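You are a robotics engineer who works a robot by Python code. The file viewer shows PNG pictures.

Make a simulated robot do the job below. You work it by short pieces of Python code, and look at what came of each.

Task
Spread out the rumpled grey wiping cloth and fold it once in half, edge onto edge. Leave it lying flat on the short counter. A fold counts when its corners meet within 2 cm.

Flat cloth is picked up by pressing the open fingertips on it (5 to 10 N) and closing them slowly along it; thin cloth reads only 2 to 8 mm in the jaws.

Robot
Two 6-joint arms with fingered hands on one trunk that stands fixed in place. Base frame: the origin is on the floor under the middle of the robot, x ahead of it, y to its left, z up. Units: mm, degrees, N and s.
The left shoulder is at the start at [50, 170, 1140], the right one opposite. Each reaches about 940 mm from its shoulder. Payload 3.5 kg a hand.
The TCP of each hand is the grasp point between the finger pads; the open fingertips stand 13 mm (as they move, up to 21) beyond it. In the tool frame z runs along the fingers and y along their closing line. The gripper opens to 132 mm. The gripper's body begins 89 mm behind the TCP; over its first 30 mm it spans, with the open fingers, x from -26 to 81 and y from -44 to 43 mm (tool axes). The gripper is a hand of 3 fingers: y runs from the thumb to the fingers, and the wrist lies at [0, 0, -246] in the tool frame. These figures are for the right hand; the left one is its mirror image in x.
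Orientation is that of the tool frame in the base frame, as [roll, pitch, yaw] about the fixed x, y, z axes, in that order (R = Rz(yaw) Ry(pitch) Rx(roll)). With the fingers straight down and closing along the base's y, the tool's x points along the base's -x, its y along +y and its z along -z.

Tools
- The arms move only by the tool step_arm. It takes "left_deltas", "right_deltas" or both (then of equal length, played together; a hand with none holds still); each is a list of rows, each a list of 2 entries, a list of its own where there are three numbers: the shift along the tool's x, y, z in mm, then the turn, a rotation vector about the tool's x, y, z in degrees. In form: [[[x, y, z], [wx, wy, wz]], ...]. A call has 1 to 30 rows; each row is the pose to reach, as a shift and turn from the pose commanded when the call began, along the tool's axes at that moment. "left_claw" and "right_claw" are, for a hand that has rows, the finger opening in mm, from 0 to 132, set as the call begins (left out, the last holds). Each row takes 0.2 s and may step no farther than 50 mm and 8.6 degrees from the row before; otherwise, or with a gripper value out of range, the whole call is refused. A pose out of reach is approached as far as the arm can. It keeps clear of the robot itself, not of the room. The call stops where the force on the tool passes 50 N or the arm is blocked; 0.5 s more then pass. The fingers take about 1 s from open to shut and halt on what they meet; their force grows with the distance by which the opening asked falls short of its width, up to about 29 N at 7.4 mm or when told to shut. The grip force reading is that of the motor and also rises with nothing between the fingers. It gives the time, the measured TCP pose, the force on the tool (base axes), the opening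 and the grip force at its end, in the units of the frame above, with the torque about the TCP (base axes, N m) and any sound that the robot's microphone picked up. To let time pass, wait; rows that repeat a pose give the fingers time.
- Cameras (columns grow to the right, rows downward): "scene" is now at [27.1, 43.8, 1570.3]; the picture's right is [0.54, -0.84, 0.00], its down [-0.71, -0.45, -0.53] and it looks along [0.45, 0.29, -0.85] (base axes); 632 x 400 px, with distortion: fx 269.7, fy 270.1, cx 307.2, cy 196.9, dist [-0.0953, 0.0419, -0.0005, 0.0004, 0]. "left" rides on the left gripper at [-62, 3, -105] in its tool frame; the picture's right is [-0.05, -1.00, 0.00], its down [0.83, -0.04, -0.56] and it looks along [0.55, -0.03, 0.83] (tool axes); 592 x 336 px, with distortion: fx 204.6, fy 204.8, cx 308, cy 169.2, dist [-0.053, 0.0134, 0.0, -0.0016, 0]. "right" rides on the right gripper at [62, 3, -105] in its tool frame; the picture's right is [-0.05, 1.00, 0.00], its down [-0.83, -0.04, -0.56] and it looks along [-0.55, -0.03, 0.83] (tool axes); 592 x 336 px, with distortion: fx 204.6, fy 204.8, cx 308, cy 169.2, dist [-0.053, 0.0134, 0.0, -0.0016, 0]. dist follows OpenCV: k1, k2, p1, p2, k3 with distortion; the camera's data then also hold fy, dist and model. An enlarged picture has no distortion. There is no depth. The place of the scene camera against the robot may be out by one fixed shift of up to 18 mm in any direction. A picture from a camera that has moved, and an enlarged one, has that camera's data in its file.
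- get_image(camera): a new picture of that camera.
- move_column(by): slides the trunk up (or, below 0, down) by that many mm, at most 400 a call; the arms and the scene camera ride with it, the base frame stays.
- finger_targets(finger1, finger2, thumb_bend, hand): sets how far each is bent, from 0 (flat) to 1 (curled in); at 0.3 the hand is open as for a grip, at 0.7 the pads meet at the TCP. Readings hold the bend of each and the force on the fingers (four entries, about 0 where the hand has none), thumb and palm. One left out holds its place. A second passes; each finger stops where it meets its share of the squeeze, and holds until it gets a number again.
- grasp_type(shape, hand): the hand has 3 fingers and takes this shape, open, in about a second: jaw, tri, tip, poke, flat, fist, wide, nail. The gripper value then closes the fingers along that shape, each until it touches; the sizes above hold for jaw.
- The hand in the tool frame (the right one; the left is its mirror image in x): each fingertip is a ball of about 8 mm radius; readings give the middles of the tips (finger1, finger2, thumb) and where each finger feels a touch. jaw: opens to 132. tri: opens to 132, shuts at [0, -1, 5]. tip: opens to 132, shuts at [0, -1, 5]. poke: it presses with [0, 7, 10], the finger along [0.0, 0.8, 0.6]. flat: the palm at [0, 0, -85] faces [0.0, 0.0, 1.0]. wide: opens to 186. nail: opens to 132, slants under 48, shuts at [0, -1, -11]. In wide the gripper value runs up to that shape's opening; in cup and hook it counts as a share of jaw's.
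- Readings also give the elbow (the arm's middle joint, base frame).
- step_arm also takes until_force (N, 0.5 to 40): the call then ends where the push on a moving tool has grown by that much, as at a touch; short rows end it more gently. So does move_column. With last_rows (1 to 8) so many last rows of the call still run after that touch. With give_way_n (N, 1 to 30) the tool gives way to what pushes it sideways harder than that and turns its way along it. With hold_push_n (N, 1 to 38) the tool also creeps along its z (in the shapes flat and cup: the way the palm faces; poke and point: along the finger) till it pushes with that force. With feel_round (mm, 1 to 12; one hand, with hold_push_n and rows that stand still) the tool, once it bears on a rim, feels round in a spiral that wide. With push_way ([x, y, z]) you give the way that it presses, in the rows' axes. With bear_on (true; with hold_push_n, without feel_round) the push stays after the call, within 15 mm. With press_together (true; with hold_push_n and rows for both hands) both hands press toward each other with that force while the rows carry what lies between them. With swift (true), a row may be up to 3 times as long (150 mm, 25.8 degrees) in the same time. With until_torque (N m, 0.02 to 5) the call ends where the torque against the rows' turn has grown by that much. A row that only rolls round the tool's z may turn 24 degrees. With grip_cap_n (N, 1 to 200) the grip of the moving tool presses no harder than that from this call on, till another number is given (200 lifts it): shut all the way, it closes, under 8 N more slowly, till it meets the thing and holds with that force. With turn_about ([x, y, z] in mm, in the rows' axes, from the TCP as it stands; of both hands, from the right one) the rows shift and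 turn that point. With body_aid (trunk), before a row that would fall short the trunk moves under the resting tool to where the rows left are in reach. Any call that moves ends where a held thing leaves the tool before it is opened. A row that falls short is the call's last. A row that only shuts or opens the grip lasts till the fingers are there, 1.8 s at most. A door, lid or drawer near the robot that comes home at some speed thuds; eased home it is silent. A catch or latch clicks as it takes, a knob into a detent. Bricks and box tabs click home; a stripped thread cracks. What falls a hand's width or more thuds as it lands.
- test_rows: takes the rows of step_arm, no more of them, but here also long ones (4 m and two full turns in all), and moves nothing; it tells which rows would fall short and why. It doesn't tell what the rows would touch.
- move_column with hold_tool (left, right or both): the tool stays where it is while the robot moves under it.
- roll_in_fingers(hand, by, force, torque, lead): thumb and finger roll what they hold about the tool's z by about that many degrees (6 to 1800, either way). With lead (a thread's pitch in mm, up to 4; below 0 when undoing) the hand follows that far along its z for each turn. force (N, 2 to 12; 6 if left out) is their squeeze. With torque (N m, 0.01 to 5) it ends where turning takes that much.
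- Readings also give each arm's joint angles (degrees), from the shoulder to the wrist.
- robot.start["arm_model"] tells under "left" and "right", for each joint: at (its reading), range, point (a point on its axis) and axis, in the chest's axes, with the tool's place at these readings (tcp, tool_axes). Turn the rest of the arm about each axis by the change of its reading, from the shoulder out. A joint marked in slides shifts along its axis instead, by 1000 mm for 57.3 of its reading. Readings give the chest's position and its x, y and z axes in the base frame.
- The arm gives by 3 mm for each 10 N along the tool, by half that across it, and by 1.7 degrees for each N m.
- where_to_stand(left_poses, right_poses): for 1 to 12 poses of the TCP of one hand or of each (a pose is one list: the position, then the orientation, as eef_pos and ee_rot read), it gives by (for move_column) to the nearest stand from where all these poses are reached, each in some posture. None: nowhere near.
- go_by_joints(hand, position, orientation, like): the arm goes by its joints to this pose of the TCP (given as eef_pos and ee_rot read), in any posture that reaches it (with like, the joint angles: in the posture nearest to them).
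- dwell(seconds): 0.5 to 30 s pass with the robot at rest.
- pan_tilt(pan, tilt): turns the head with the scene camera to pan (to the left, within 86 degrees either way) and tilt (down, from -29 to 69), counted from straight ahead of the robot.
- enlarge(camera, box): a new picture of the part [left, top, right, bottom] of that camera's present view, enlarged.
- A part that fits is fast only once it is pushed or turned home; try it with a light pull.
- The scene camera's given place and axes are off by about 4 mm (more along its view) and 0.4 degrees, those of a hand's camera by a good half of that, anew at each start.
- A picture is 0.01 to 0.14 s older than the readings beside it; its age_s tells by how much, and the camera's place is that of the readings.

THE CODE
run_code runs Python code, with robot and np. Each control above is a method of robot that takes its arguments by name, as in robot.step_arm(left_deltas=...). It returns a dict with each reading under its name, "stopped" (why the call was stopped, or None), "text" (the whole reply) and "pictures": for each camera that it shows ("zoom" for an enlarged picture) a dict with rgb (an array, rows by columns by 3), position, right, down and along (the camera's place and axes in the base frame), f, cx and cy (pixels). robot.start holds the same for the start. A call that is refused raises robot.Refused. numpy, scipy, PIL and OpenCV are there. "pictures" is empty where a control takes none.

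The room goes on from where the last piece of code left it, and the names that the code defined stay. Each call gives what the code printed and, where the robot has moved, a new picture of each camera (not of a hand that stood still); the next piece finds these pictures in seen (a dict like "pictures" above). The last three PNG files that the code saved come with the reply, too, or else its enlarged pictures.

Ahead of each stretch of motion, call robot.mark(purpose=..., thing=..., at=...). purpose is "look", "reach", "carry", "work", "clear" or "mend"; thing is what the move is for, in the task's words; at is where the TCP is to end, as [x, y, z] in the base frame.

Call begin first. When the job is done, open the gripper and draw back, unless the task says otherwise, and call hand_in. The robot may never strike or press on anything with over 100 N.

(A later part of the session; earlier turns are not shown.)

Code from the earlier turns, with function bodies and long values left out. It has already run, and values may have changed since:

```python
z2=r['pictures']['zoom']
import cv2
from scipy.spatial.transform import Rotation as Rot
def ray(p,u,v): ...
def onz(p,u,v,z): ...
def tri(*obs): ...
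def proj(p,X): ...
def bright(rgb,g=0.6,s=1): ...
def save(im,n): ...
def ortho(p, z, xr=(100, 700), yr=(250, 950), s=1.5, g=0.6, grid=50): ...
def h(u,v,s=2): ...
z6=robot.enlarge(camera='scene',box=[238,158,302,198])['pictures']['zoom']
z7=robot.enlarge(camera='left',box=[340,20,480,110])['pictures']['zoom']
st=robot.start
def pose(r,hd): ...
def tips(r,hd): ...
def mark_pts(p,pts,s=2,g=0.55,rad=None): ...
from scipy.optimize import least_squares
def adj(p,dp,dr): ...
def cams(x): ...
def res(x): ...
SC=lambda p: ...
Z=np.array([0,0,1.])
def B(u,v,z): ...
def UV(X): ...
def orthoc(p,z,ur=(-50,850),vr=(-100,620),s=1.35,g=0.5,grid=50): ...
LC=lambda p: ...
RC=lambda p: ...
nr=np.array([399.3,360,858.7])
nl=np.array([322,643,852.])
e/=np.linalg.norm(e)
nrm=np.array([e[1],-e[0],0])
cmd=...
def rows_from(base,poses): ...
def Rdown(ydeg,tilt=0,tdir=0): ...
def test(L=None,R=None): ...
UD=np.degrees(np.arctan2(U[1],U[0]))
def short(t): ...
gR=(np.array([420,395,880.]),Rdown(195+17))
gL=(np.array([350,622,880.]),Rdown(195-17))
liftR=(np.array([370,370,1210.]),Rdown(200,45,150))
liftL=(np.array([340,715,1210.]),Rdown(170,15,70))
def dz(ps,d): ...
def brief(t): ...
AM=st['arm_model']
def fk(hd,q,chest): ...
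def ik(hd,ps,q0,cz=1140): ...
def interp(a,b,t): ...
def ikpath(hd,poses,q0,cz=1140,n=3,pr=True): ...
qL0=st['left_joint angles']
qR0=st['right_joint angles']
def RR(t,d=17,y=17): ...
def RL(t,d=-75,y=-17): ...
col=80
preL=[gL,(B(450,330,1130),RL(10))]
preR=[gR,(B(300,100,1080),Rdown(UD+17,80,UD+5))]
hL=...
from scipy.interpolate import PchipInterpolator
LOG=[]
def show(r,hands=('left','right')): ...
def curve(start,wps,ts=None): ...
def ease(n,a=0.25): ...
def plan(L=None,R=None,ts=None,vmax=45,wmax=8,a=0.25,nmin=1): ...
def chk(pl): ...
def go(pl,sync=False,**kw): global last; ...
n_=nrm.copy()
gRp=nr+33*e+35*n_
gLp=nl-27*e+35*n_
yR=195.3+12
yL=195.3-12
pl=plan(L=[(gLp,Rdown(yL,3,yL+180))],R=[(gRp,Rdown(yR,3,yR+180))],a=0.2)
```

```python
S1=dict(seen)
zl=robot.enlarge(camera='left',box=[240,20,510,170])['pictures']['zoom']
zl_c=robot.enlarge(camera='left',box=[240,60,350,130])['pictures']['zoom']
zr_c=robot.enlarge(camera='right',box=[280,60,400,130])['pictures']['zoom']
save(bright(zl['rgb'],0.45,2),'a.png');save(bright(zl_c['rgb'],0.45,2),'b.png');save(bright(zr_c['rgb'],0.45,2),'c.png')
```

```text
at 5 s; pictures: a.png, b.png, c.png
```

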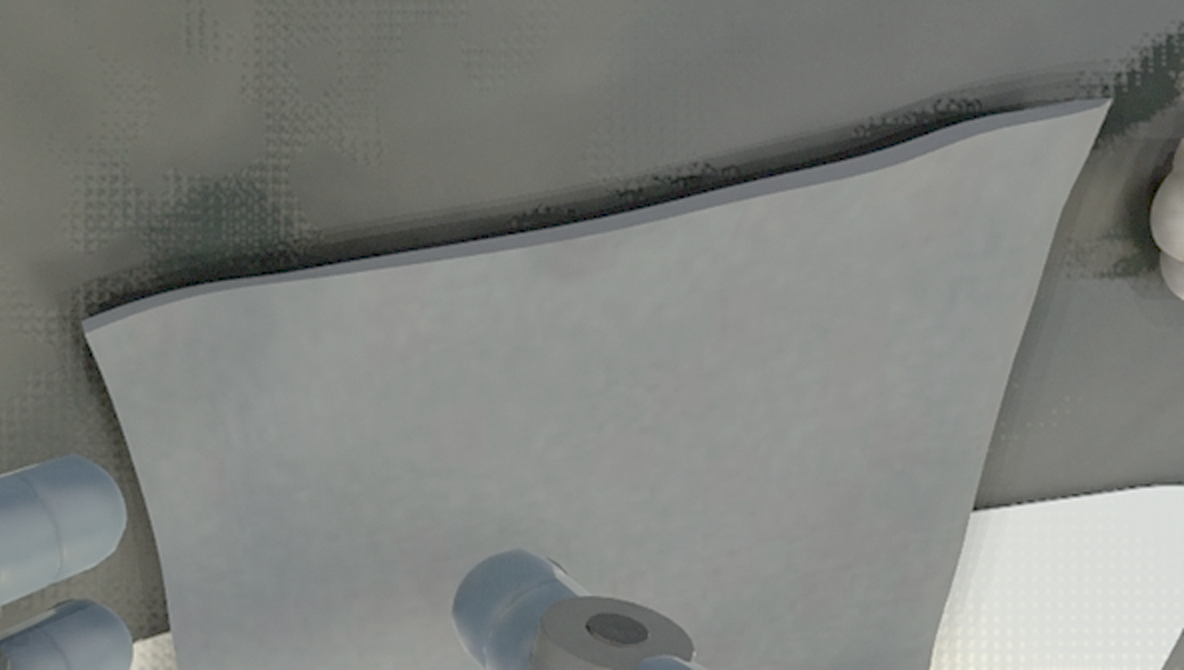

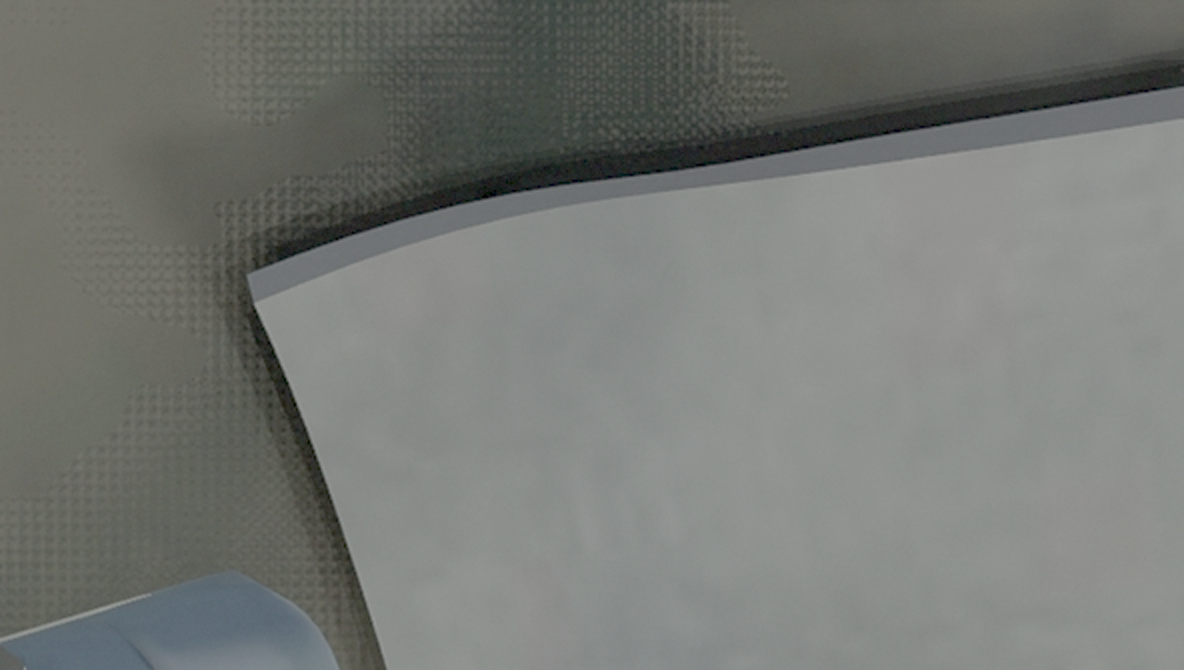

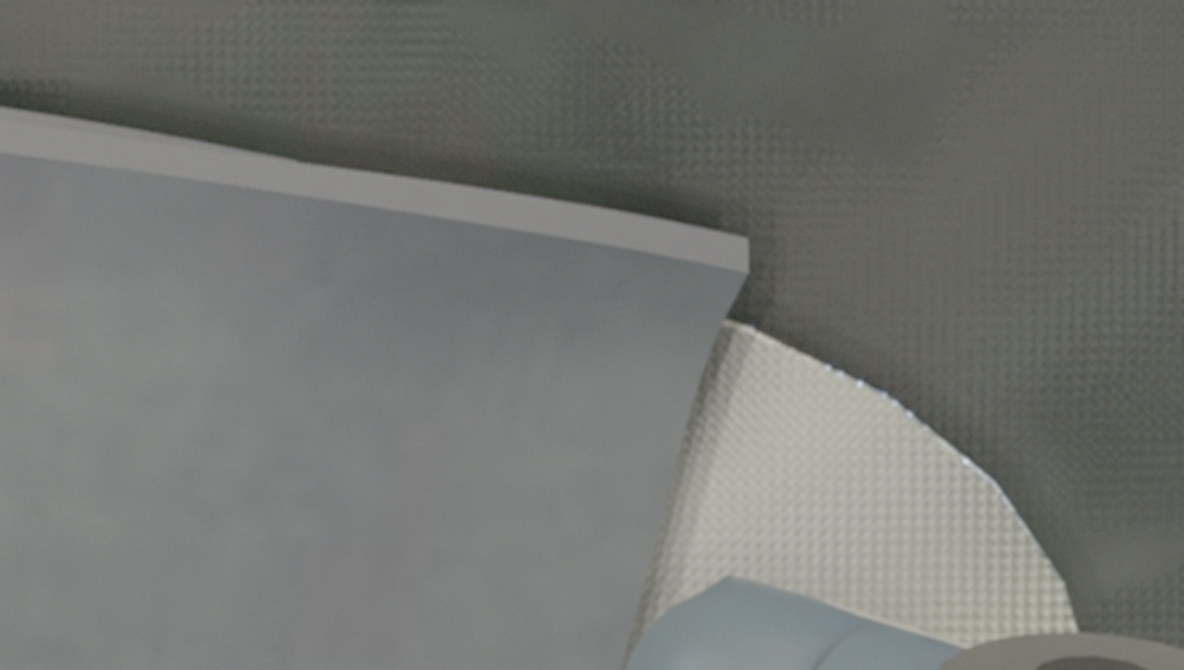

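```python
print('nl',tri((zl_c,*h(255,302)),(z2,153,222)))
print('nl via right',tri((zl_c,*h(255,302)),(S1['right'],305.5,273)))
print('nr top',tri((zr_c,*h(749,273)),(z7,*h(869,412))), tri((zr_c,*h(749,273)),(SC(z6),*h(932,519))))
print('nr bottom',tri((zr_c,*h(748,238)),(SC(z6),*h(944,534))))
zs=robot.enlarge(camera='scene',box=[205,105,305,205])['pictures']['zoom']
save(bright(zs['rgb'],0.5,2),'c.png')
def ov(p,z,xr,yr,pts,s=5):
    im=ortho(p,z,xr,yr,s=s,g=0.45,grid=20).copy()
    for X in pts: cv2.circle(im,(int((yr[1]-X[1])*s),int((xr[1]-X[0])*s)),int(3*s),(255,0,0),1)
    return im
save(ov(S1['left'],853,(290,430),(540,700),tips(last,'left')),'a.png')
save(ov(S1['right'],857,(350,490),(330,490),tips(last,'right')),'b.png')
```

```text
nl (array([321.2, 641.6, 854.4]), [0.0, 0.0])
nl via right (array([323.7, 643.8, 861.3]), [1.4, 1.4])
nr top (array([400.4, 363.3, 861.9]), [1.5, 1.5]) (array([401.1, 363.8, 858. ]), [0.2, 0.2])
nr bottom (array([401.8, 361.9, 854.3]), [0.1, 0.1])
at 5 s; pictures: c.png, a.png, b.png
```

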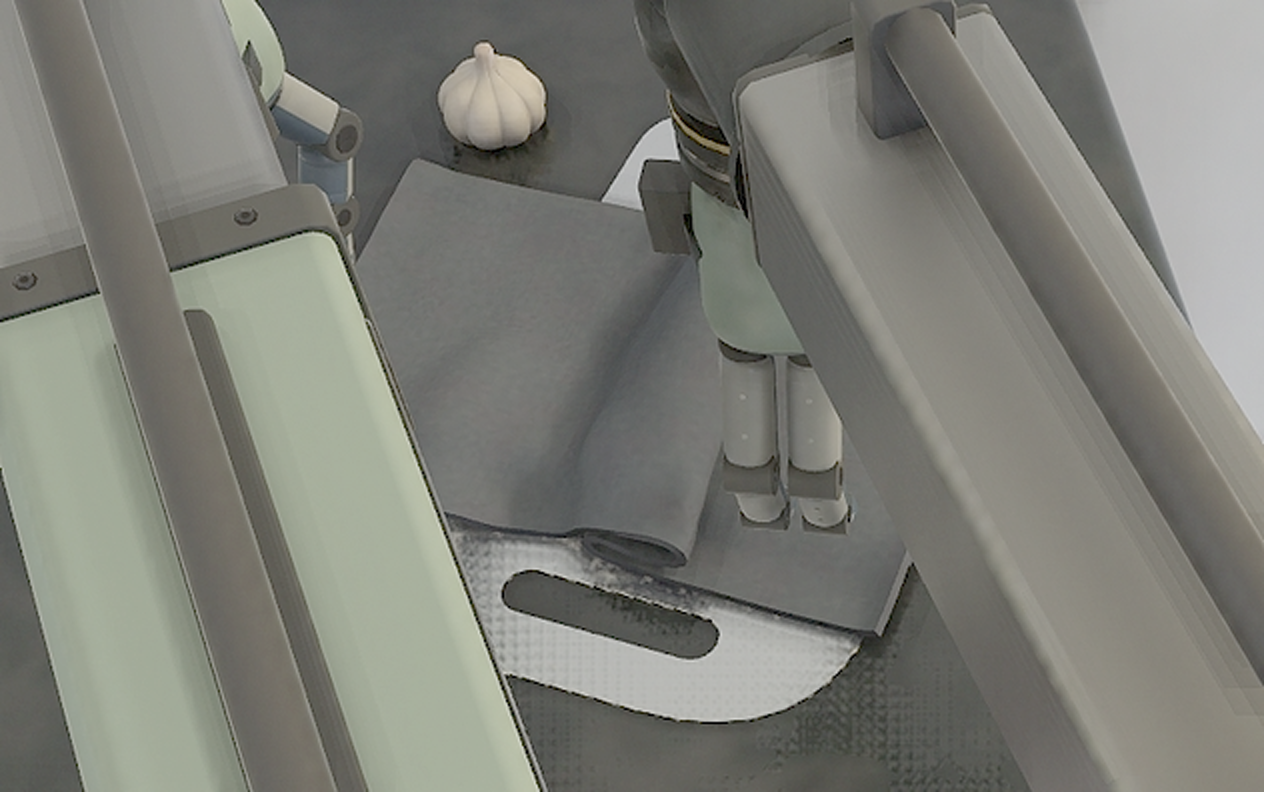

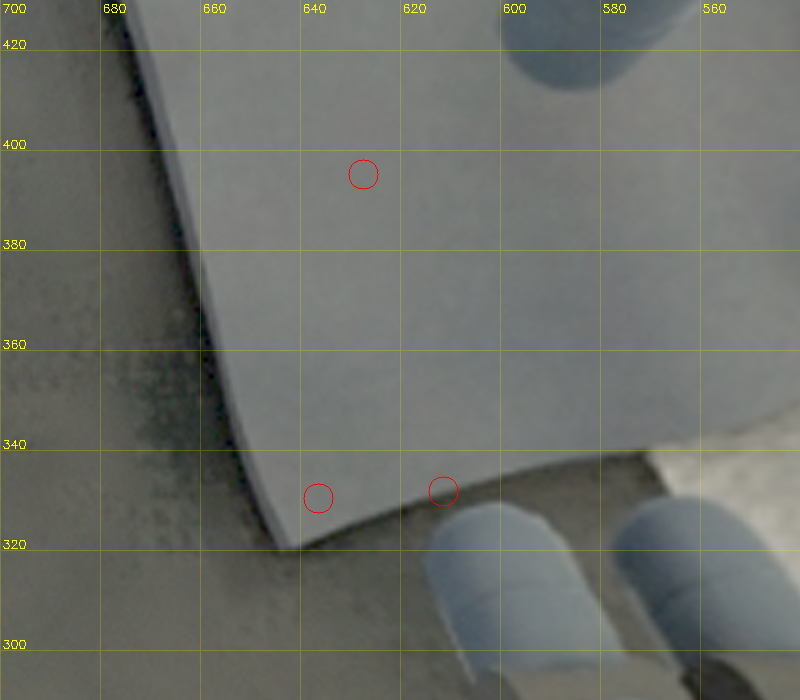

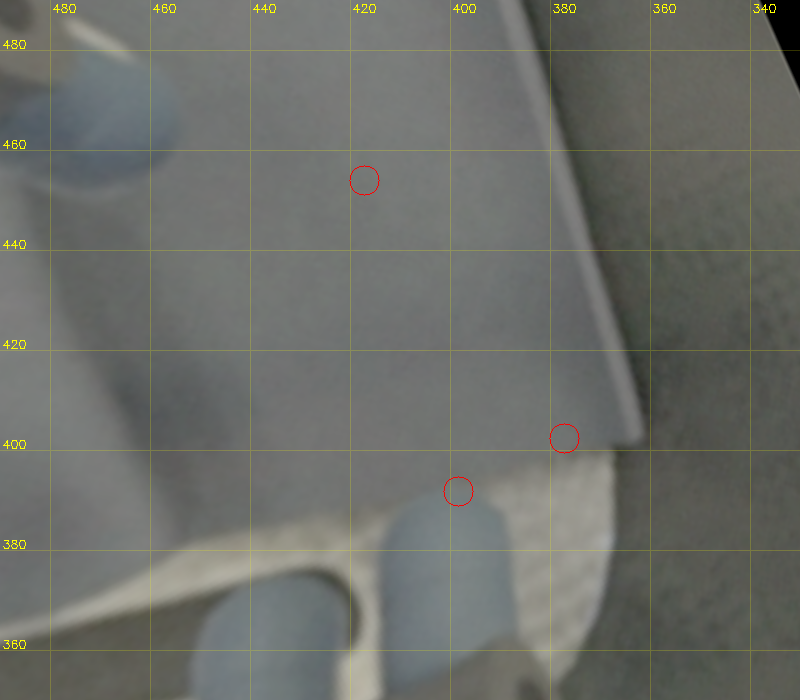

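```python
gL2=gLp+3*n_-1*e;gR2=gRp+5*n_;gL2[2]=873;gR2[2]=880
robot.mark(purpose='reach',thing='grey wiping cloth',at=(gL2-10*Z).round().tolist())
r=go(plan(L=[(gL2,cmd['left'][1])],R=[(gR2,cmd['right'][1])],vmax=22));show(r)
r=go({hd:[cmd[hd]]*7 for hd in('left','right')},sync=True,hold_push_n=6);show(r);print(r['text'])
```

```text
t 6.0 stopped None chest [0.1, 0.4, 1138.3]
left [365.0, 624.2, 873.2] [373.  275.9 873.2] [-177.2, -0.1, -86.9] F [-0.2, -0.5, 0.1] T [0.02, 0.04, 0.0] open 47.0 g 0.1 ff [0.0, 0.0, 0.0, 0.1, 0.0, 0.1] tips [[-12.4, 32.2, 4.7], [12.6, 32.2, 4.3], [0.1, -32.1, 4.1]]
right [428.5, 400.8, 880.2] [171.2 160.8 880.2] [-177.0, -0.2, -62.7] F [0.6, -0.1, -0.6] T [-0.01, 0.0, -0.01] open 46.4 g 0.1 ff [0.0, 0.0, 0.0, 0.0, 0.0, 0.1] tips [[11.9, 31.1, 4.2], [-11.8, 31.0, 5.0], [0.0, -33.1, 3.3]]
t 8.0 stopped None chest [-0.2, 1.0, 1138.1]
left [363.8, 624.8, 867.6] [374.2 275.5 867.6] [-177.3, 0.0, -86.9] F [0.4, -0.8, 5.6] T [0.02, 0.11, 0.04] open 47.7 g 0.0 ff [0.0, 0.0, 0.0, 0.1, 0.1, 0.1] tips [[-12.4, 32.2, 4.7], [12.6, 32.2, 4.3], [0.1, -32.1, 4.1]]
right [429.8, 401.6, 870.3] [170.9 162.3 870.3] [-177.1, 0.0, -62.8] F [-0.1, -0.8, 5.4] T [-0.09, 0.09, -0.02] open 48.9 g 0.1 ff [0.0, 0.1, 0.0, 0.0, 0.0, 0.0] tips [[12.3, 31.6, 4.5], [-11.4, 32.4, 5.0], [0.0, -33.1, 3.3]]
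time: 8.0
left_eef_pos: [363.8, 624.8, 867.6]
left_ee_rot: [-177.3, 0.0, -86.9]
left_wrist_force: [0.4, -0.8, 5.6]
left_mean force: [-0.3, -0.07, 2.69]
left_torque: [0.02, 0.11, 0.04]
left_opening: 47.7
left_grasp_force: 0.0
left_shape: jaw
left_bend: [0.56, 0.55, 0.55]
left_finger forces: [0.0, 0.0, 0.0, 0.1, 0.1, 0.1]
left_fingertips: [[-12.4, 32.2, 4.7], [12.6, 32.2, 4.3], [0.1, -32.1, 4.1]]
left_joint angles: [56.2, 87.4, 0.0, 7.2, 2.0, -85.7, 126.9]
left_elbow: [297.5, 539.1, 1118.0]
right_eef_pos: [429.8, 401.6, 870.3]
right_ee_rot: [-177.1, 0.0, -62.8]
right_wrist_force: [-0.1, -0.8, 5.4]
right_mean force: [0.11, 0.01, 2.42]
right_torque: [-0.09, 0.09, -0.02]
right_opening: 48.9
right_grasp_force: 0.1
right_shape: jaw
right_bend: [0.56, 0.56, 0.55]
right_finger forces: [0.0, 0.1, 0.0, 0.0, 0.0, 0.0]
right_fingertips: [[12.3, 31.6, 4.5], [-11.4, 32.4, 5.0], [0.0, -33.1, 3.3]]
right_joint angles: [-56.9, 88.0, 0.0, 14.7, -1.4, -85.5, -150.2]
right_elbow: [364.4, 309.2, 1120.4]
left joints allow a turn about the tool's z of: [300.0, -40.0]
right joints allow a turn about the tool's z of: [320.0, -20.0]
trunk travel left (down, up): [-625.0, 85.0]
chest position: [-0.2, 1.0, 1138.1]
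chest axes: [[1.0, 0.0, 0.0006], [0.0, 1.0, -0.0006], [-0.0006, 0.0006, 1.0]]
head pan, tilt: [32.5, 57.7]
at 8 s; pictures: scene, right, left
```

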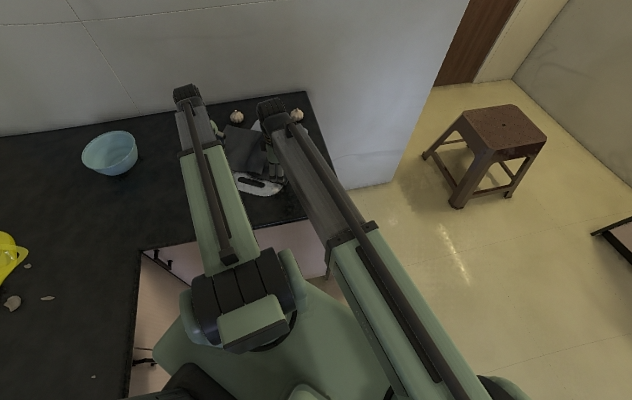

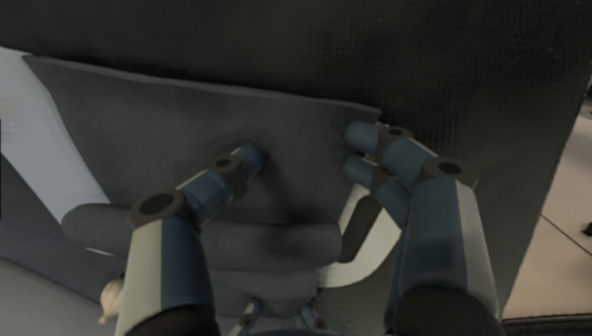

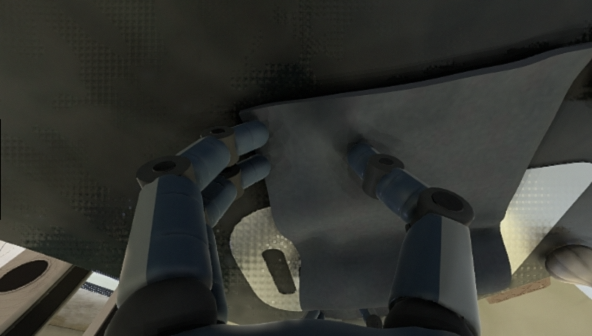

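```python
def cop(r,hd):
    F=np.array(r[hd+'_wrist_force']);T=np.array(r[hd+'_torque']);p,R=pose(r,hd)
    return R.inv().apply(np.array([-T[1],T[0],0])/F[2]*1000).round(0)
robot.mark(purpose='reach',thing='grey wiping cloth',at=cmd['left'][0].round().tolist())
tl=(cmd['left'][0]-1.0*Z,Rdown(yL,1.6,yL+180));tr=(cmd['right'][0]-1.0*Z,Rdown(yR,1.3,yR+180))
r=go({'left':[tl]*4,'right':[tr]*4},sync=True,hold_push_n=7);show(r);print(cop(r,'left'),cop(r,'right'))
```

```text
t 9.4 stopped None chest [-0.2, 0.9, 1138.1]
left [363.4, 625.4, 867.1] [374.9 275.6 867.1] [-177.8, -0.1, -86.7] F [0.0, -0.2, 6.8] T [-0.01, 0.04, -0.02] open 48.4 g 0.1 ff [0.1, 0.1, 0.0, 0.0, 0.0, 0.0] tips [[-12.4, 32.2, 4.7], [12.6, 32.2, 4.3], [0.1, -32.1, 4.1]]
right [430.1, 401.9, 869.9] [170.9 162.7 869.9] [-178.6, -0.2, -62.8] F [0.8, 0.0, 6.9] T [-0.05, 0.03, 0.01] open 47.0 g 0.1 ff [0.1, 0.1, 0.0, 0.0, 0.1, 0.0] tips [[12.1, 32.4, 5.9], [-11.4, 32.4, 5.0], [0.0, -33.1, 3.3]]
[ 1.  6. -0.] [ 4.  7. -0.]
at 9 s; pictures: scene
```

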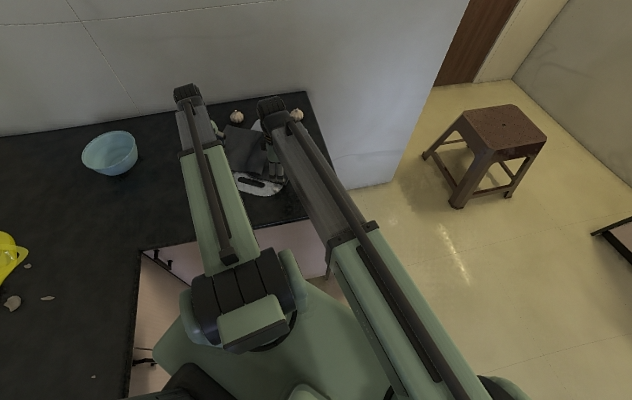

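```python
robot.mark(purpose='reach',thing='grey wiping cloth',at=cmd['left'][0].round().tolist())
r=go({hd:[cmd[hd]]*6 for hd in('left','right')},sync=True,hold_push_n=7,grip_cap_n=7.5,left_claw=0,right_claw=0);show(r)
def handzoom(boxl=[200,70,420,220],boxr=[200,70,420,220]):
    a=robot.enlarge(camera='left',box=boxl)['pictures']['zoom'];b=robot.enlarge(camera='right',box=boxr)['pictures']['zoom']
    save(bright(a['rgb'],0.45,2),'a.png');save(bright(b['rgb'],0.45,2),'b.png');return a,b
hz=handzoom()
```

```text
t 11.2 stopped None chest [-0.3, 0.6, 1138.1]
left [365.0, 624.5, 867.5] [373.2 276.1 867.5] [-177.6, -0.1, -86.6] F [1.8, -0.5, 7.9] T [-0.01, -0.11, 0.0] open 7.3 g 0.1 ff [0.1, 0.0, 0.0, 0.0, 0.0, 0.0] tips [[-12.7, 12.1, 5.4], [12.2, 10.4, 7.2], [-0.1, -14.3, 4.2]]
right [430.3, 401.9, 870.1] [170.7 162.9 870.1] [-178.3, -0.1, -62.8] F [-0.4, -0.1, 8.5] T [0.07, -0.07, 0.02] open 4.0 g 0.0 ff [0.0, 0.1, 0.0, 0.0, 0.0, 0.0] tips [[12.2, 8.8, 5.7], [-12.0, 9.6, 6.2], [-0.3, -13.6, 5.2]]
at 11 s; pictures: scene, right, left, a.png, b.png
```

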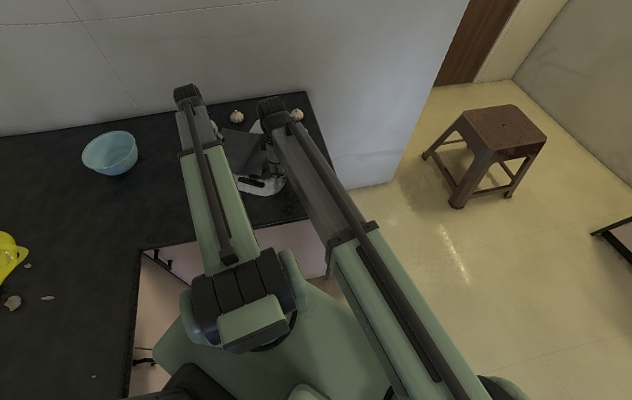

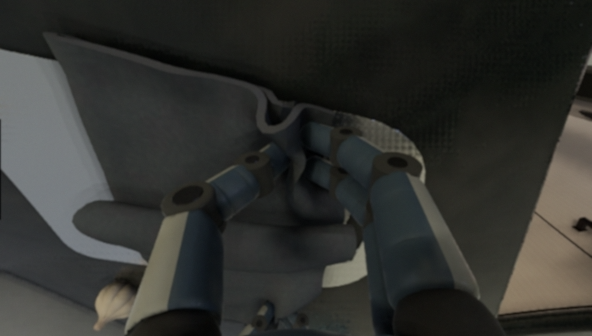

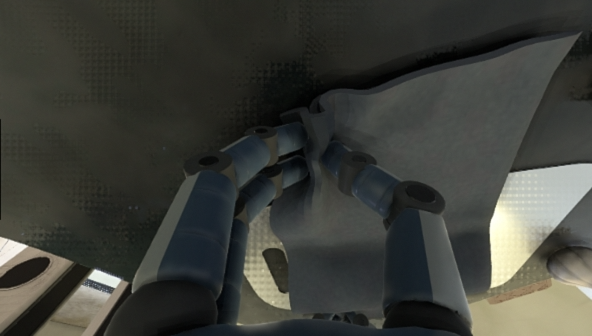

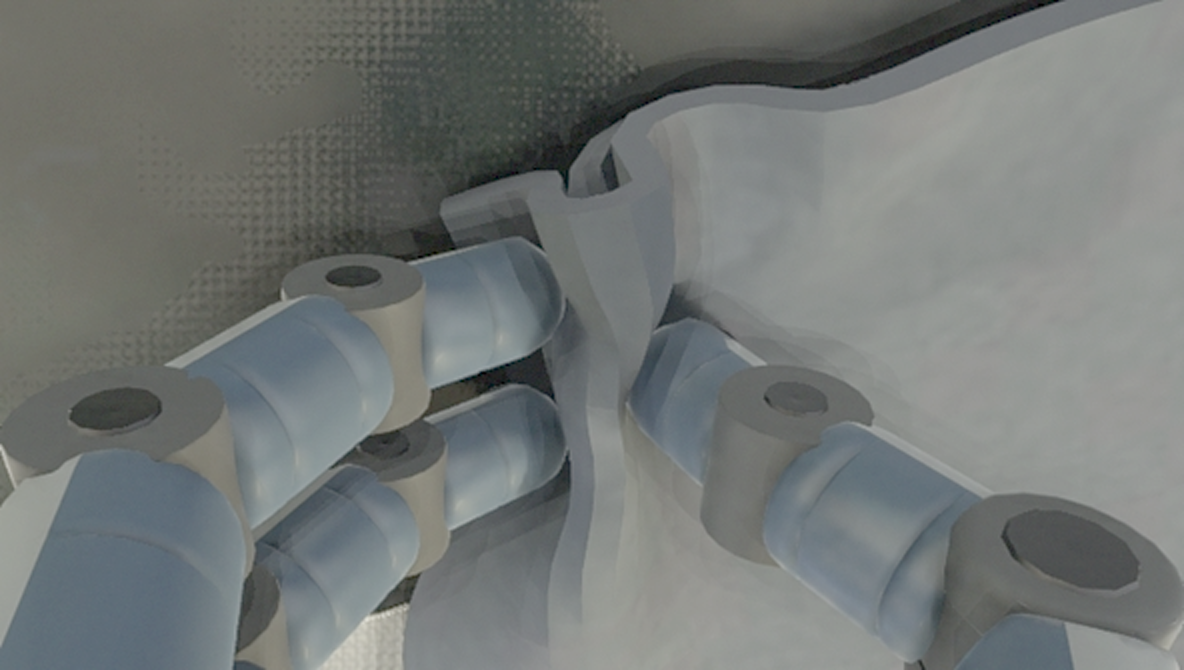

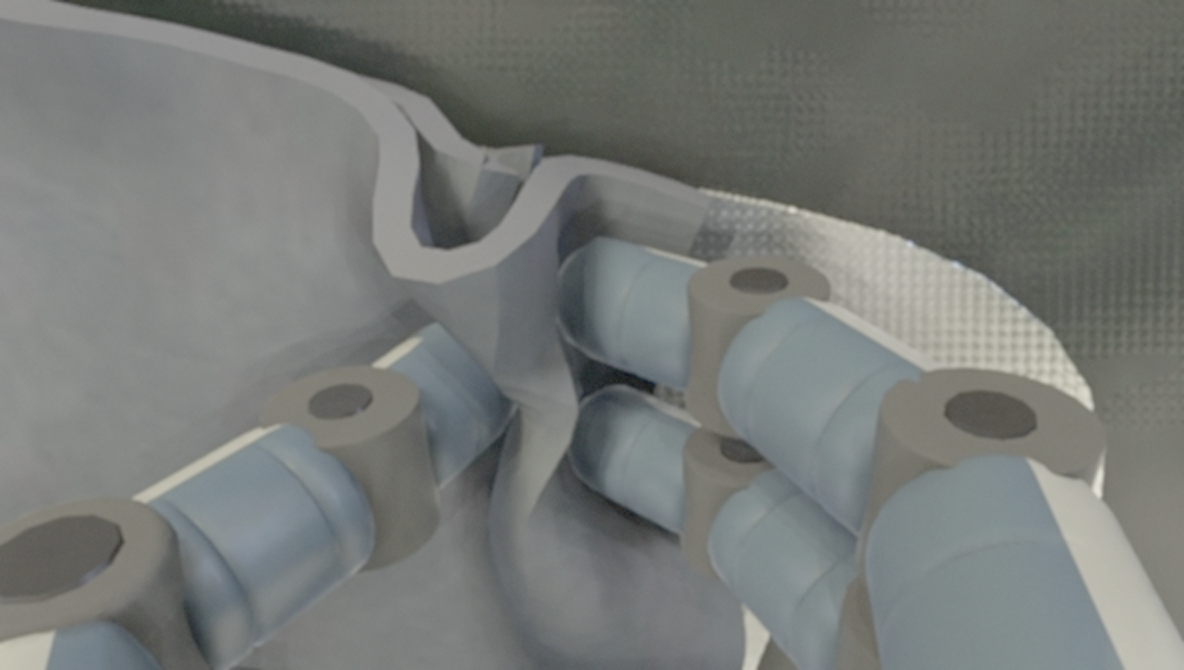

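```python
hz=handzoom([275,80,355,135],[240,75,330,140])
zs=robot.enlarge(camera='scene',box=[215,115,305,205])['pictures']['zoom']
save(bright(zs['rgb'],0.5,2),'c.png')
```

```text
at 12 s; pictures: a.png, b.png, c.png
```

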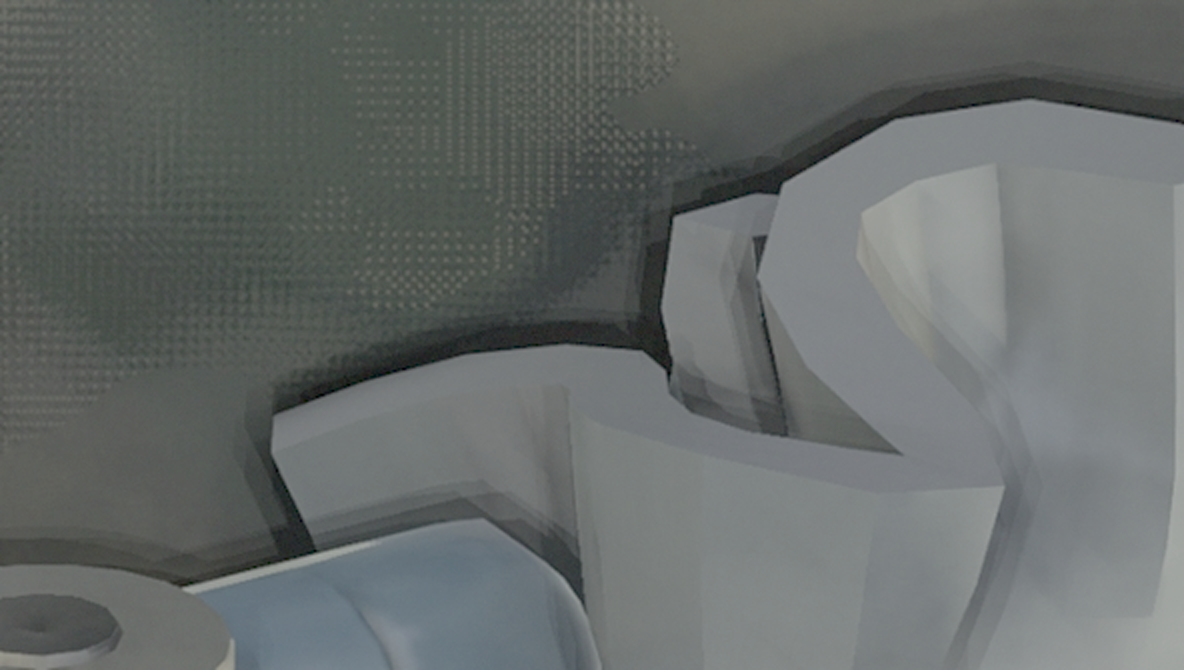

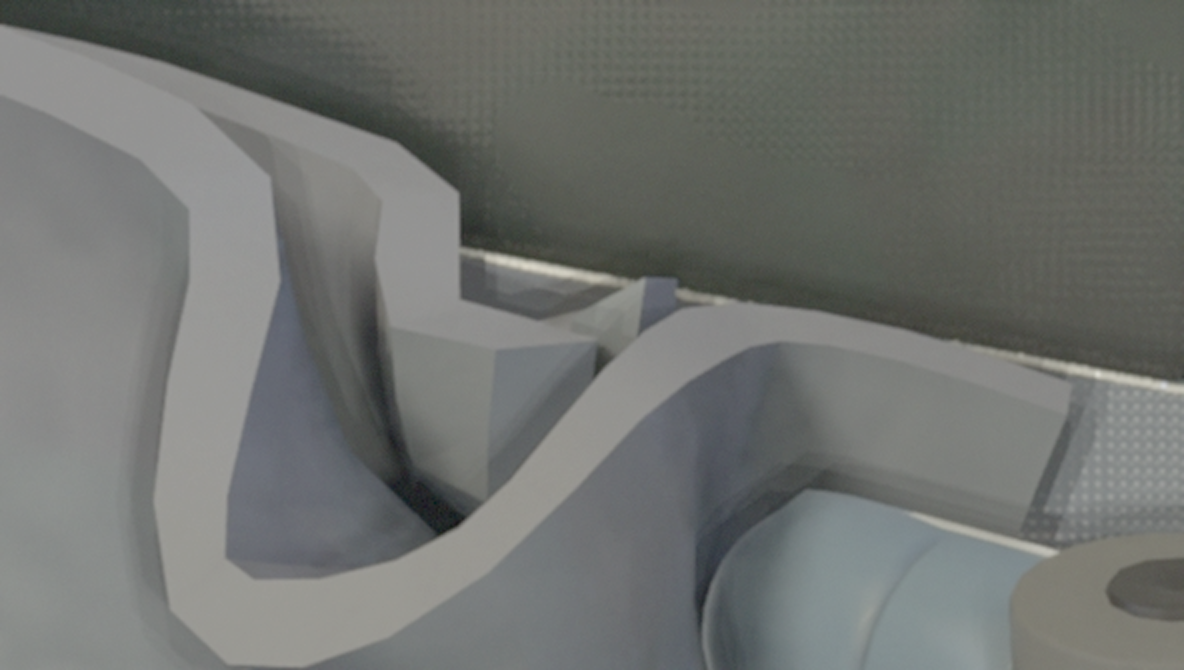

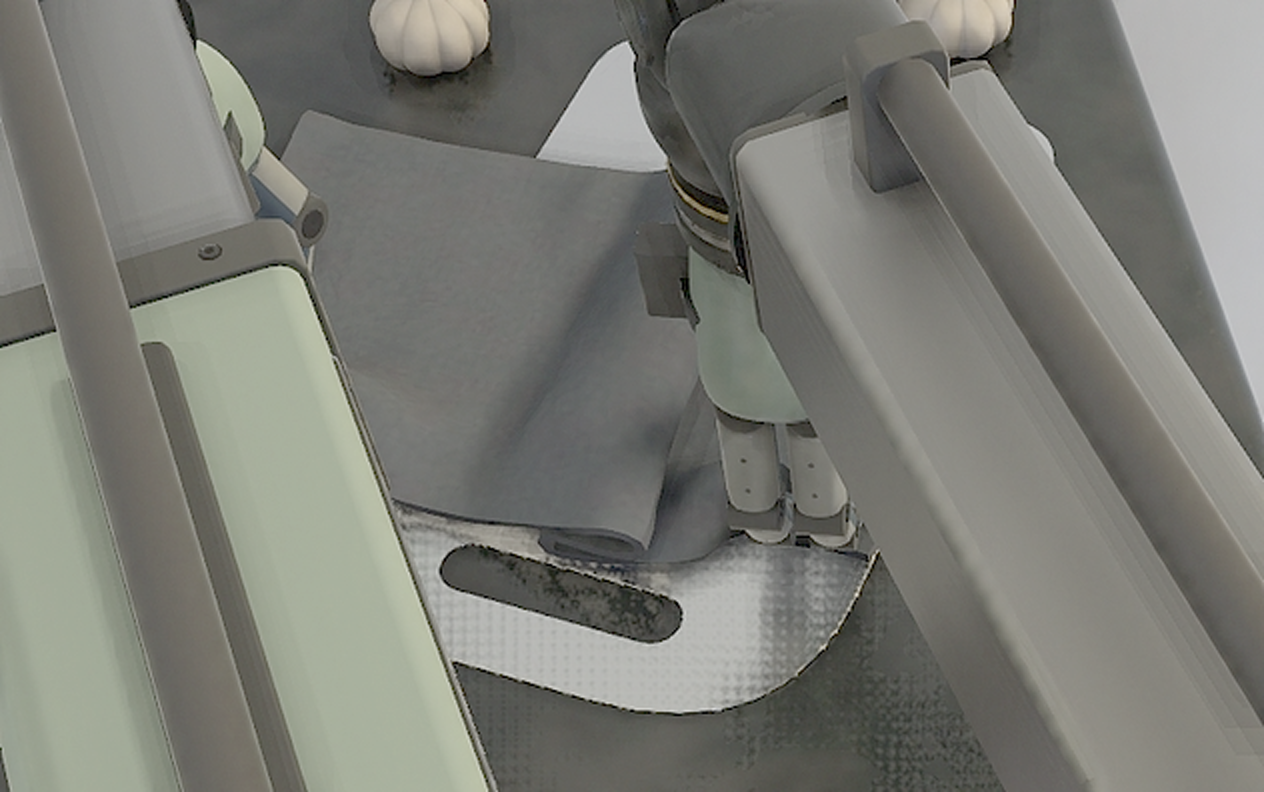

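```python
pL=cmd['left'][0]+85*Z+12*e-8*n_;pR=cmd['right'][0]+85*Z-12*e-8*n_
robot.mark(purpose='work',thing='grey wiping cloth',at=pL.round().tolist())
r=go(plan(L=[(pL,Rdown(yL))],R=[(pR,Rdown(yR))],vmax=18,a=0.35));show(r)
hz=handzoom([150,20,470,220],[150,20,470,220])
zs=robot.enlarge(camera='scene',box=[205,95,315,205])['pictures']['zoom']
save(bright(zs['rgb'],0.5,2),'c.png')
```

```text
!! deviation left [ 1.  -1.6 -3.6] 0.5
!! deviation right [ 1.6 -1.1 -3.6] 0.1
t 14.2 stopped None chest [0.1, 2.6, 1138.2]
left [355.1, 632.4, 948.9] [385.8 274.8 948.9] [179.5, 0.1, -86.7] F [-0.1, 0.1, 0.3] T [-0.01, -0.01, -0.04] open 0.9 g 7.1 ff [0.0, 0.0, 0.1, 0.0, 0.0, 0.0] tips [[-12.1, 4.1, 4.5], [12.3, 3.5, 6.6], [0.6, -15.0, 3.3]]
right [427.3, 387.1, 951.5] [162.5 150.2 951.5] [179.9, 0.0, -62.6] F [0.2, 0.5, -0.5] T [-0.05, 0.0, 0.02] open 0.0 g 7.7 ff [0.1, 0.1, 0.1, 0.1, 0.0, 0.0] tips [[12.0, 3.7, 5.3], [-12.5, 3.6, 6.3], [-0.3, -15.2, 3.3]]
at 14 s; pictures: scene, right, left, a.png, b.png, c.png
```

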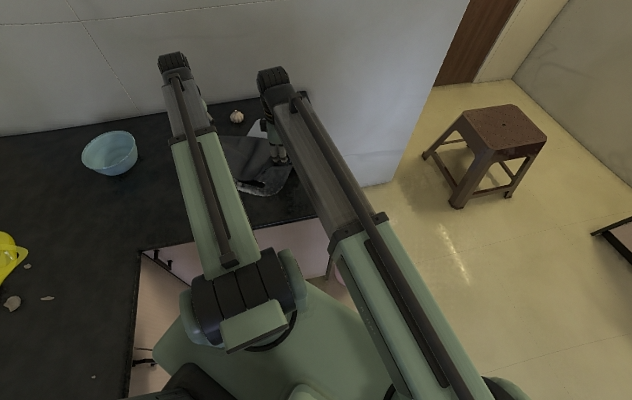

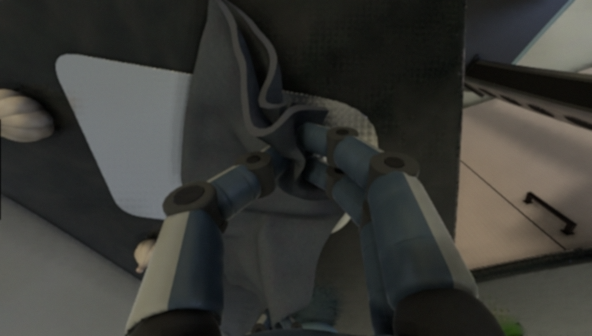

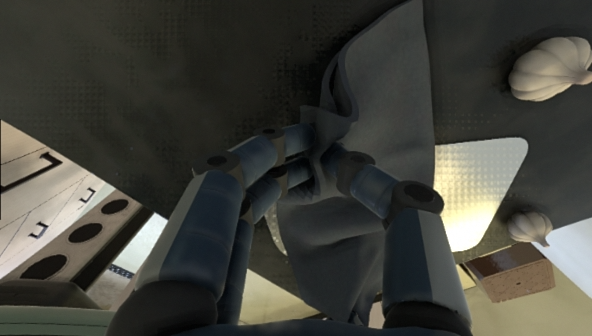

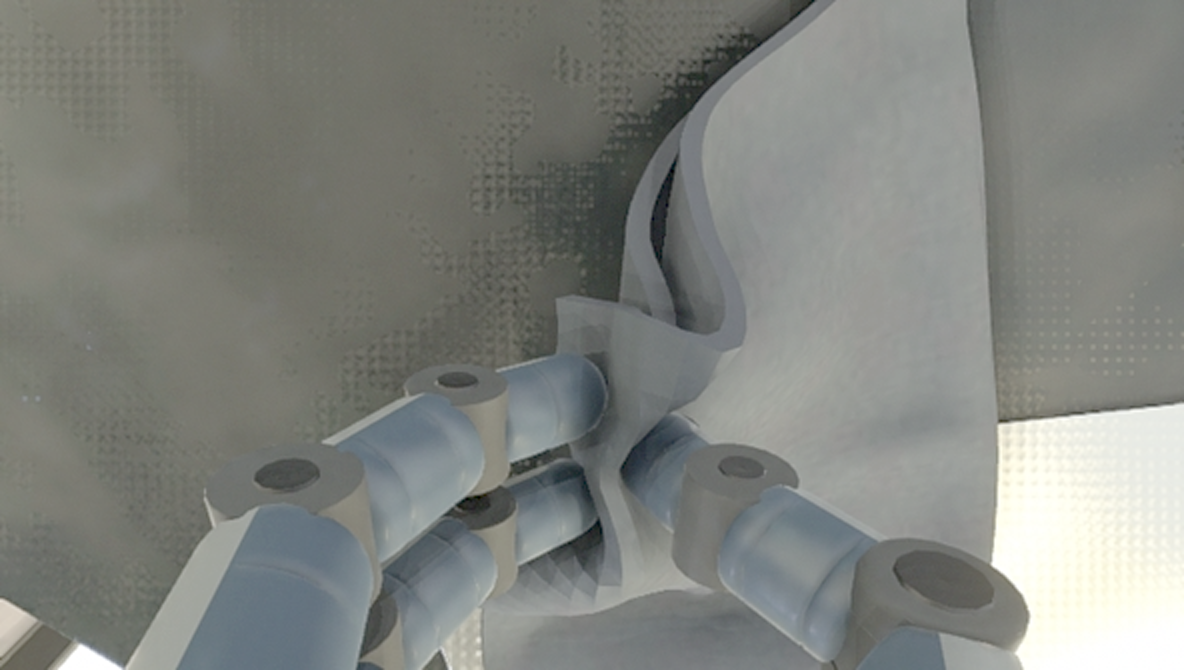

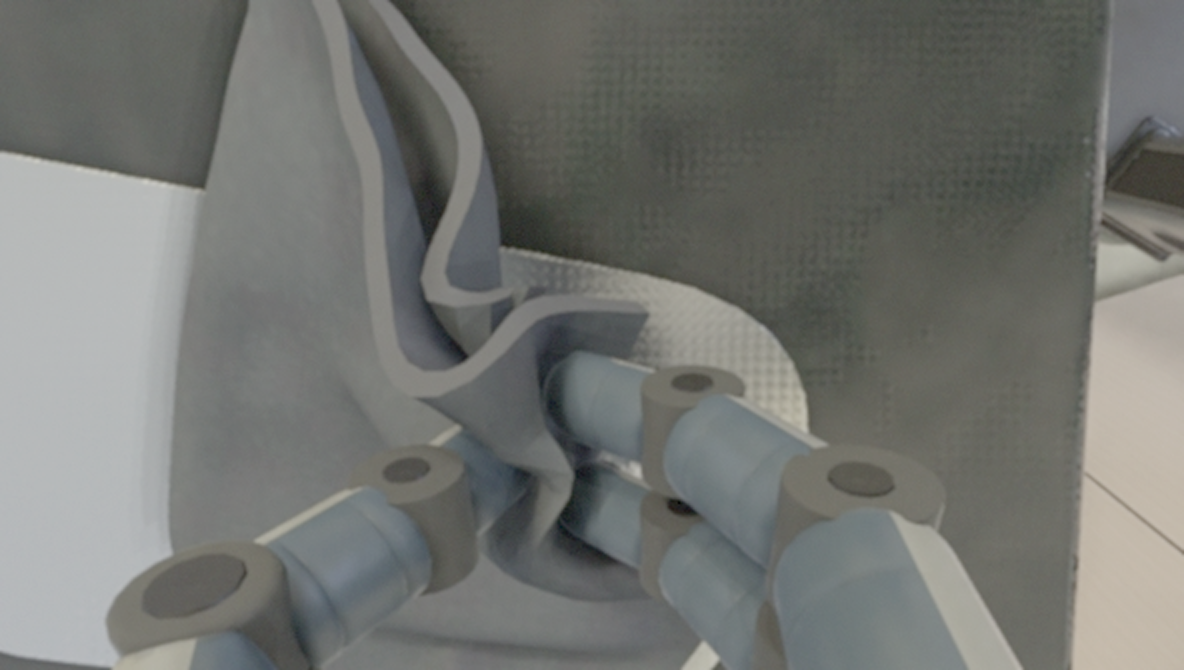

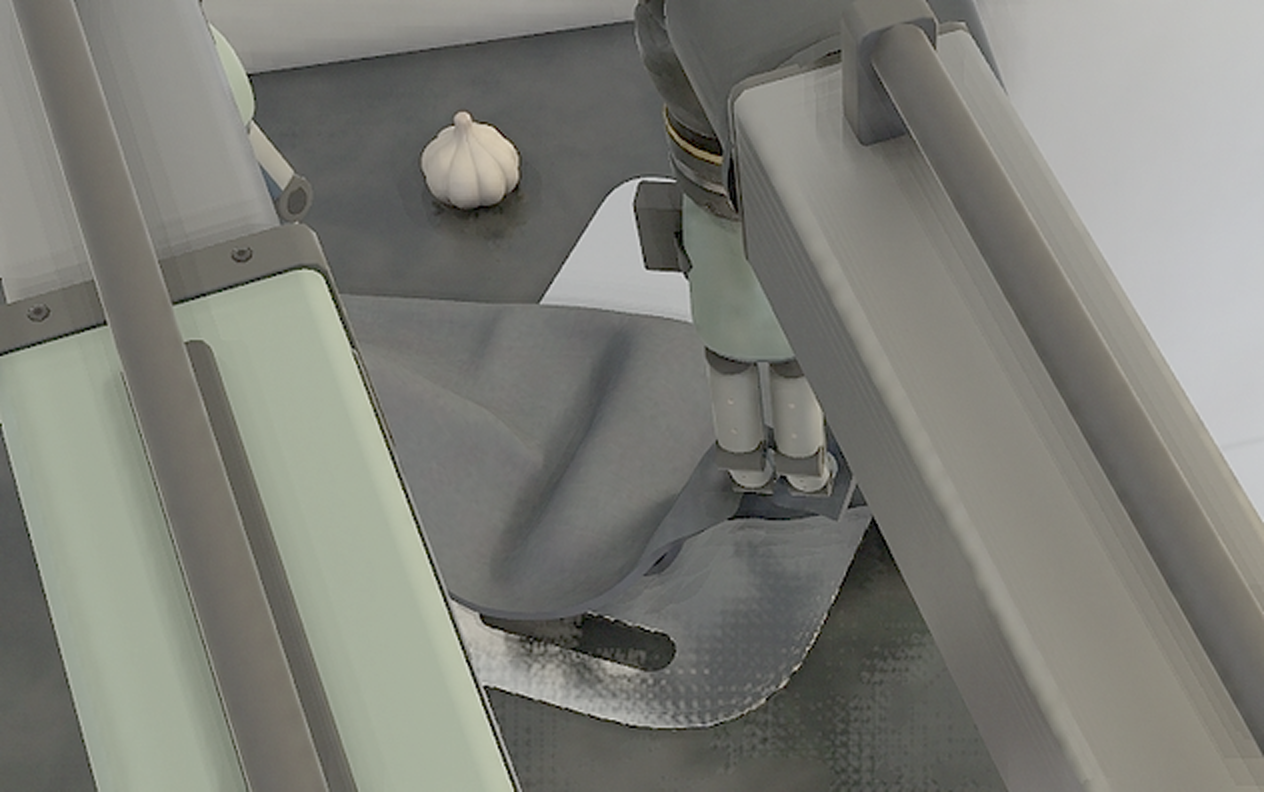

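```python
nr0=np.array([401,363.8,0.])
def AB(X):
    X=np.array(X,float);return np.stack([(X-nr0)@e,(X-nr0)@n_,X[...,2]],-1).round(1)
def fromAB(a,b,z): return nr0+a*e+b*n_+z*Z
for q in[(345,295),(540,304),(688,322)]: print(AB(onz(SC(zs),*h(*q),860)))
print('right cam',[AB(onz(seen['right'],*q,860)) for q in[(215,0),(195,70),(183,160)]])
print('left cam',[AB(onz(seen['left'],*q,860)) for q in[(422,0),(433,80),(434,145)]])
print(AB(pose(last,'left')[0]),AB(pose(last,'right')[0]))
def RR2(t,d=12,y=3): return Rdown(UD-90+y,t,UD+d)
def RL2(t,d=-75,y=0): return Rdown(UD-90+y,t,UD+d)
g2R=(fromAB(0,-70,900),Rdown(108));g2L=(fromAB(320,-70,900),Rdown(105))
col=80
ikpath('right',[g2R,(B(300,100,1150),Rdown(70,60,UD+15)),(B(500,40,1200),RR2(95,17)),(B(190,40,880),RR2(50)),(B(480,40,875),RR2(60))],last['right_joint angles'],1220)
ikpath('left',[g2L,(B(525,350,1200),RL2(12)),(B(200,350,880),RL2(12)),(B(525,350,875),RL2(20,-30))],last['left_joint angles'],1220)
preL=[g2L,(B(480,330,1130),RL2(10))];preR=[g2R,(B(300,100,1060),Rdown(60,70,UD+10))]
for uR,tR,zz in[(490,90,1205),(505,95,1205),(505,102,1205),(505,95,1230)]:
    hR=(B(uR,45,zz),RR2(tR,17));hL=(B(uR+30,350,zz),RL2(10))
    l2R=(B(uR-160,45,1030),RR2(75));l2L=(B(uR-130,350,1030),RL2(10))
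    l3R=(B(uR-320,45,880),RR2(50));l3L=(B(uR-290,350,880),RL2(10))
    print(uR,tR,brief(test(preL+dz([hL,hL,l2L,l3L],col),preR+dz([(B(400,70,1180),RR2(90)),hR,l2R,l3R],col))))
```

```text
[304.1 132.1 860. ]
[206.2 156.  860. ]
[129.5 166.7 860. ]
right cam [array([-56.8, 114.8, 860. ]), array([ -3.3, 136.2, 860. ]), array([ 96.1, 162.8, 860. ])]
left cam [array([343.9, 124.1, 860. ]), array([284.2, 141.1, 860. ]), array([216.8, 153. , 860. ])]
[271.2  26.5 948.9] [ 15.5  31.5 951.5]
right [-61.  83.  10.  -0. -83. -47.] slide 9.9 wrist [ 200.3   54.7 1146. ]
right [ -50.   94.   14.   60. -101.  -11.] slide 14.4 wrist [  94.2  155.1 1273. ]
right [-65.  86.  14.  95. -88.  10.] slide 14.0 wrist [ 265.6  111.6 1178.6]
right [-42.  73.  11.  48. -90. -14.] slide 11.4 wrist [   5.7   79.2 1038.1]
right [-67.  71.  15.  63. -73.  -4.] slide 14.7 wrist [271.6  84.3 998. ]
left [ 68.  82.   6.   0. -82.  37.] slide 6.2 wrist [ 476.6  216.1 1146. ]
left [ 68. 110.  13.   2. -98. -22.] slide 13.4 wrist [ 511.8  300.6 1440.6]
left [ 36.  80.   9.  -5. -69.  11.] slide 9.5 wrist [ 186.8  300.6 1120.6]
left [ 62.  79.  11. -15. -65. -12.] slide 11.0 wrist [ 452.1  307.9 1106.2]
490 90 OK
505 95 OK
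505 102 OK
505 95 OK
at 14 s; pictures: scene
```

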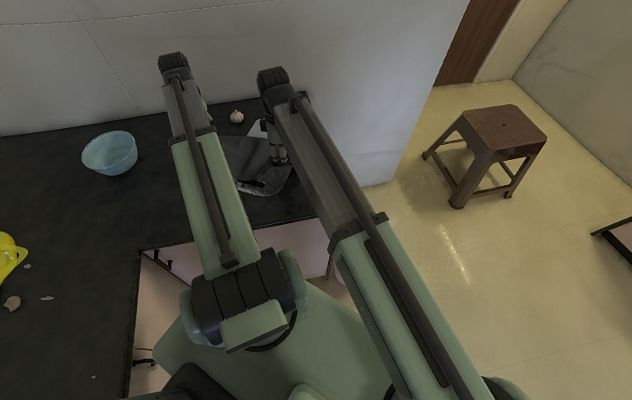

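```python
cmd['left']=pose(last,'left');cmd['right']=pose(last,'right')
RLg=Rdown(yL);RRg=Rdown(yR)
pl=plan(L=[(fromAB(312,8,935),RLg),(fromAB(319,-28,874),RLg)],R=[(fromAB(-13,8,935),RRg),(fromAB(-18,-28,874),RRg)],vmax=16,a=0.25)
print(len(pl['left']),chk(pl))
robot.mark(purpose='work',thing='grey wiping cloth',at=pl['left'][-1][0].round().tolist())
r=go(pl);show(r)
zs=robot.enlarge(camera='scene',box=[190,110,320,225])['pictures']['zoom']
save(bright(zs['rgb'],0.5,2),'c.png')
save(bright(robot.get_image(camera='left')['pictures']['left']['rgb'],0.45,2),'a.png')
save(bright(robot.get_image(camera='right')['pictures']['right']['rgb'],0.45,2),'b.png')
```

```text
13 OK
t 17.3 stopped None chest [0.0, 2.5, 1138.2]
left [289.5, 664.8, 874.6] [455.3 252.  874.6] [179.8, 0.3, -86.8] F [0.1, 0.2, 0.4] T [0.0, -0.01, -0.01] open 0.9 g 7.7 ff [0.0, 0.0, 0.0, 0.1, 0.0, 0.1] tips [[-12.1, 4.1, 4.5], [12.3, 3.5, 6.6], [0.6, -15.0, 3.3]]
right [378.0, 340.5, 874.3] [165.1  82.4 874.3] [179.9, 0.0, -62.6] F [0.4, 0.0, 0.0] T [0.0, -0.02, 0.02] open 0.0 g 8.1 ff [0.0, 0.0, 0.1, 0.1, 0.1, 0.0] tips [[12.0, 3.7, 5.3], [-12.5, 3.6, 6.3], [-0.4, -15.7, 4.8]]
at 17 s; pictures: scene, right, left, c.png, a.png, b.png
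```

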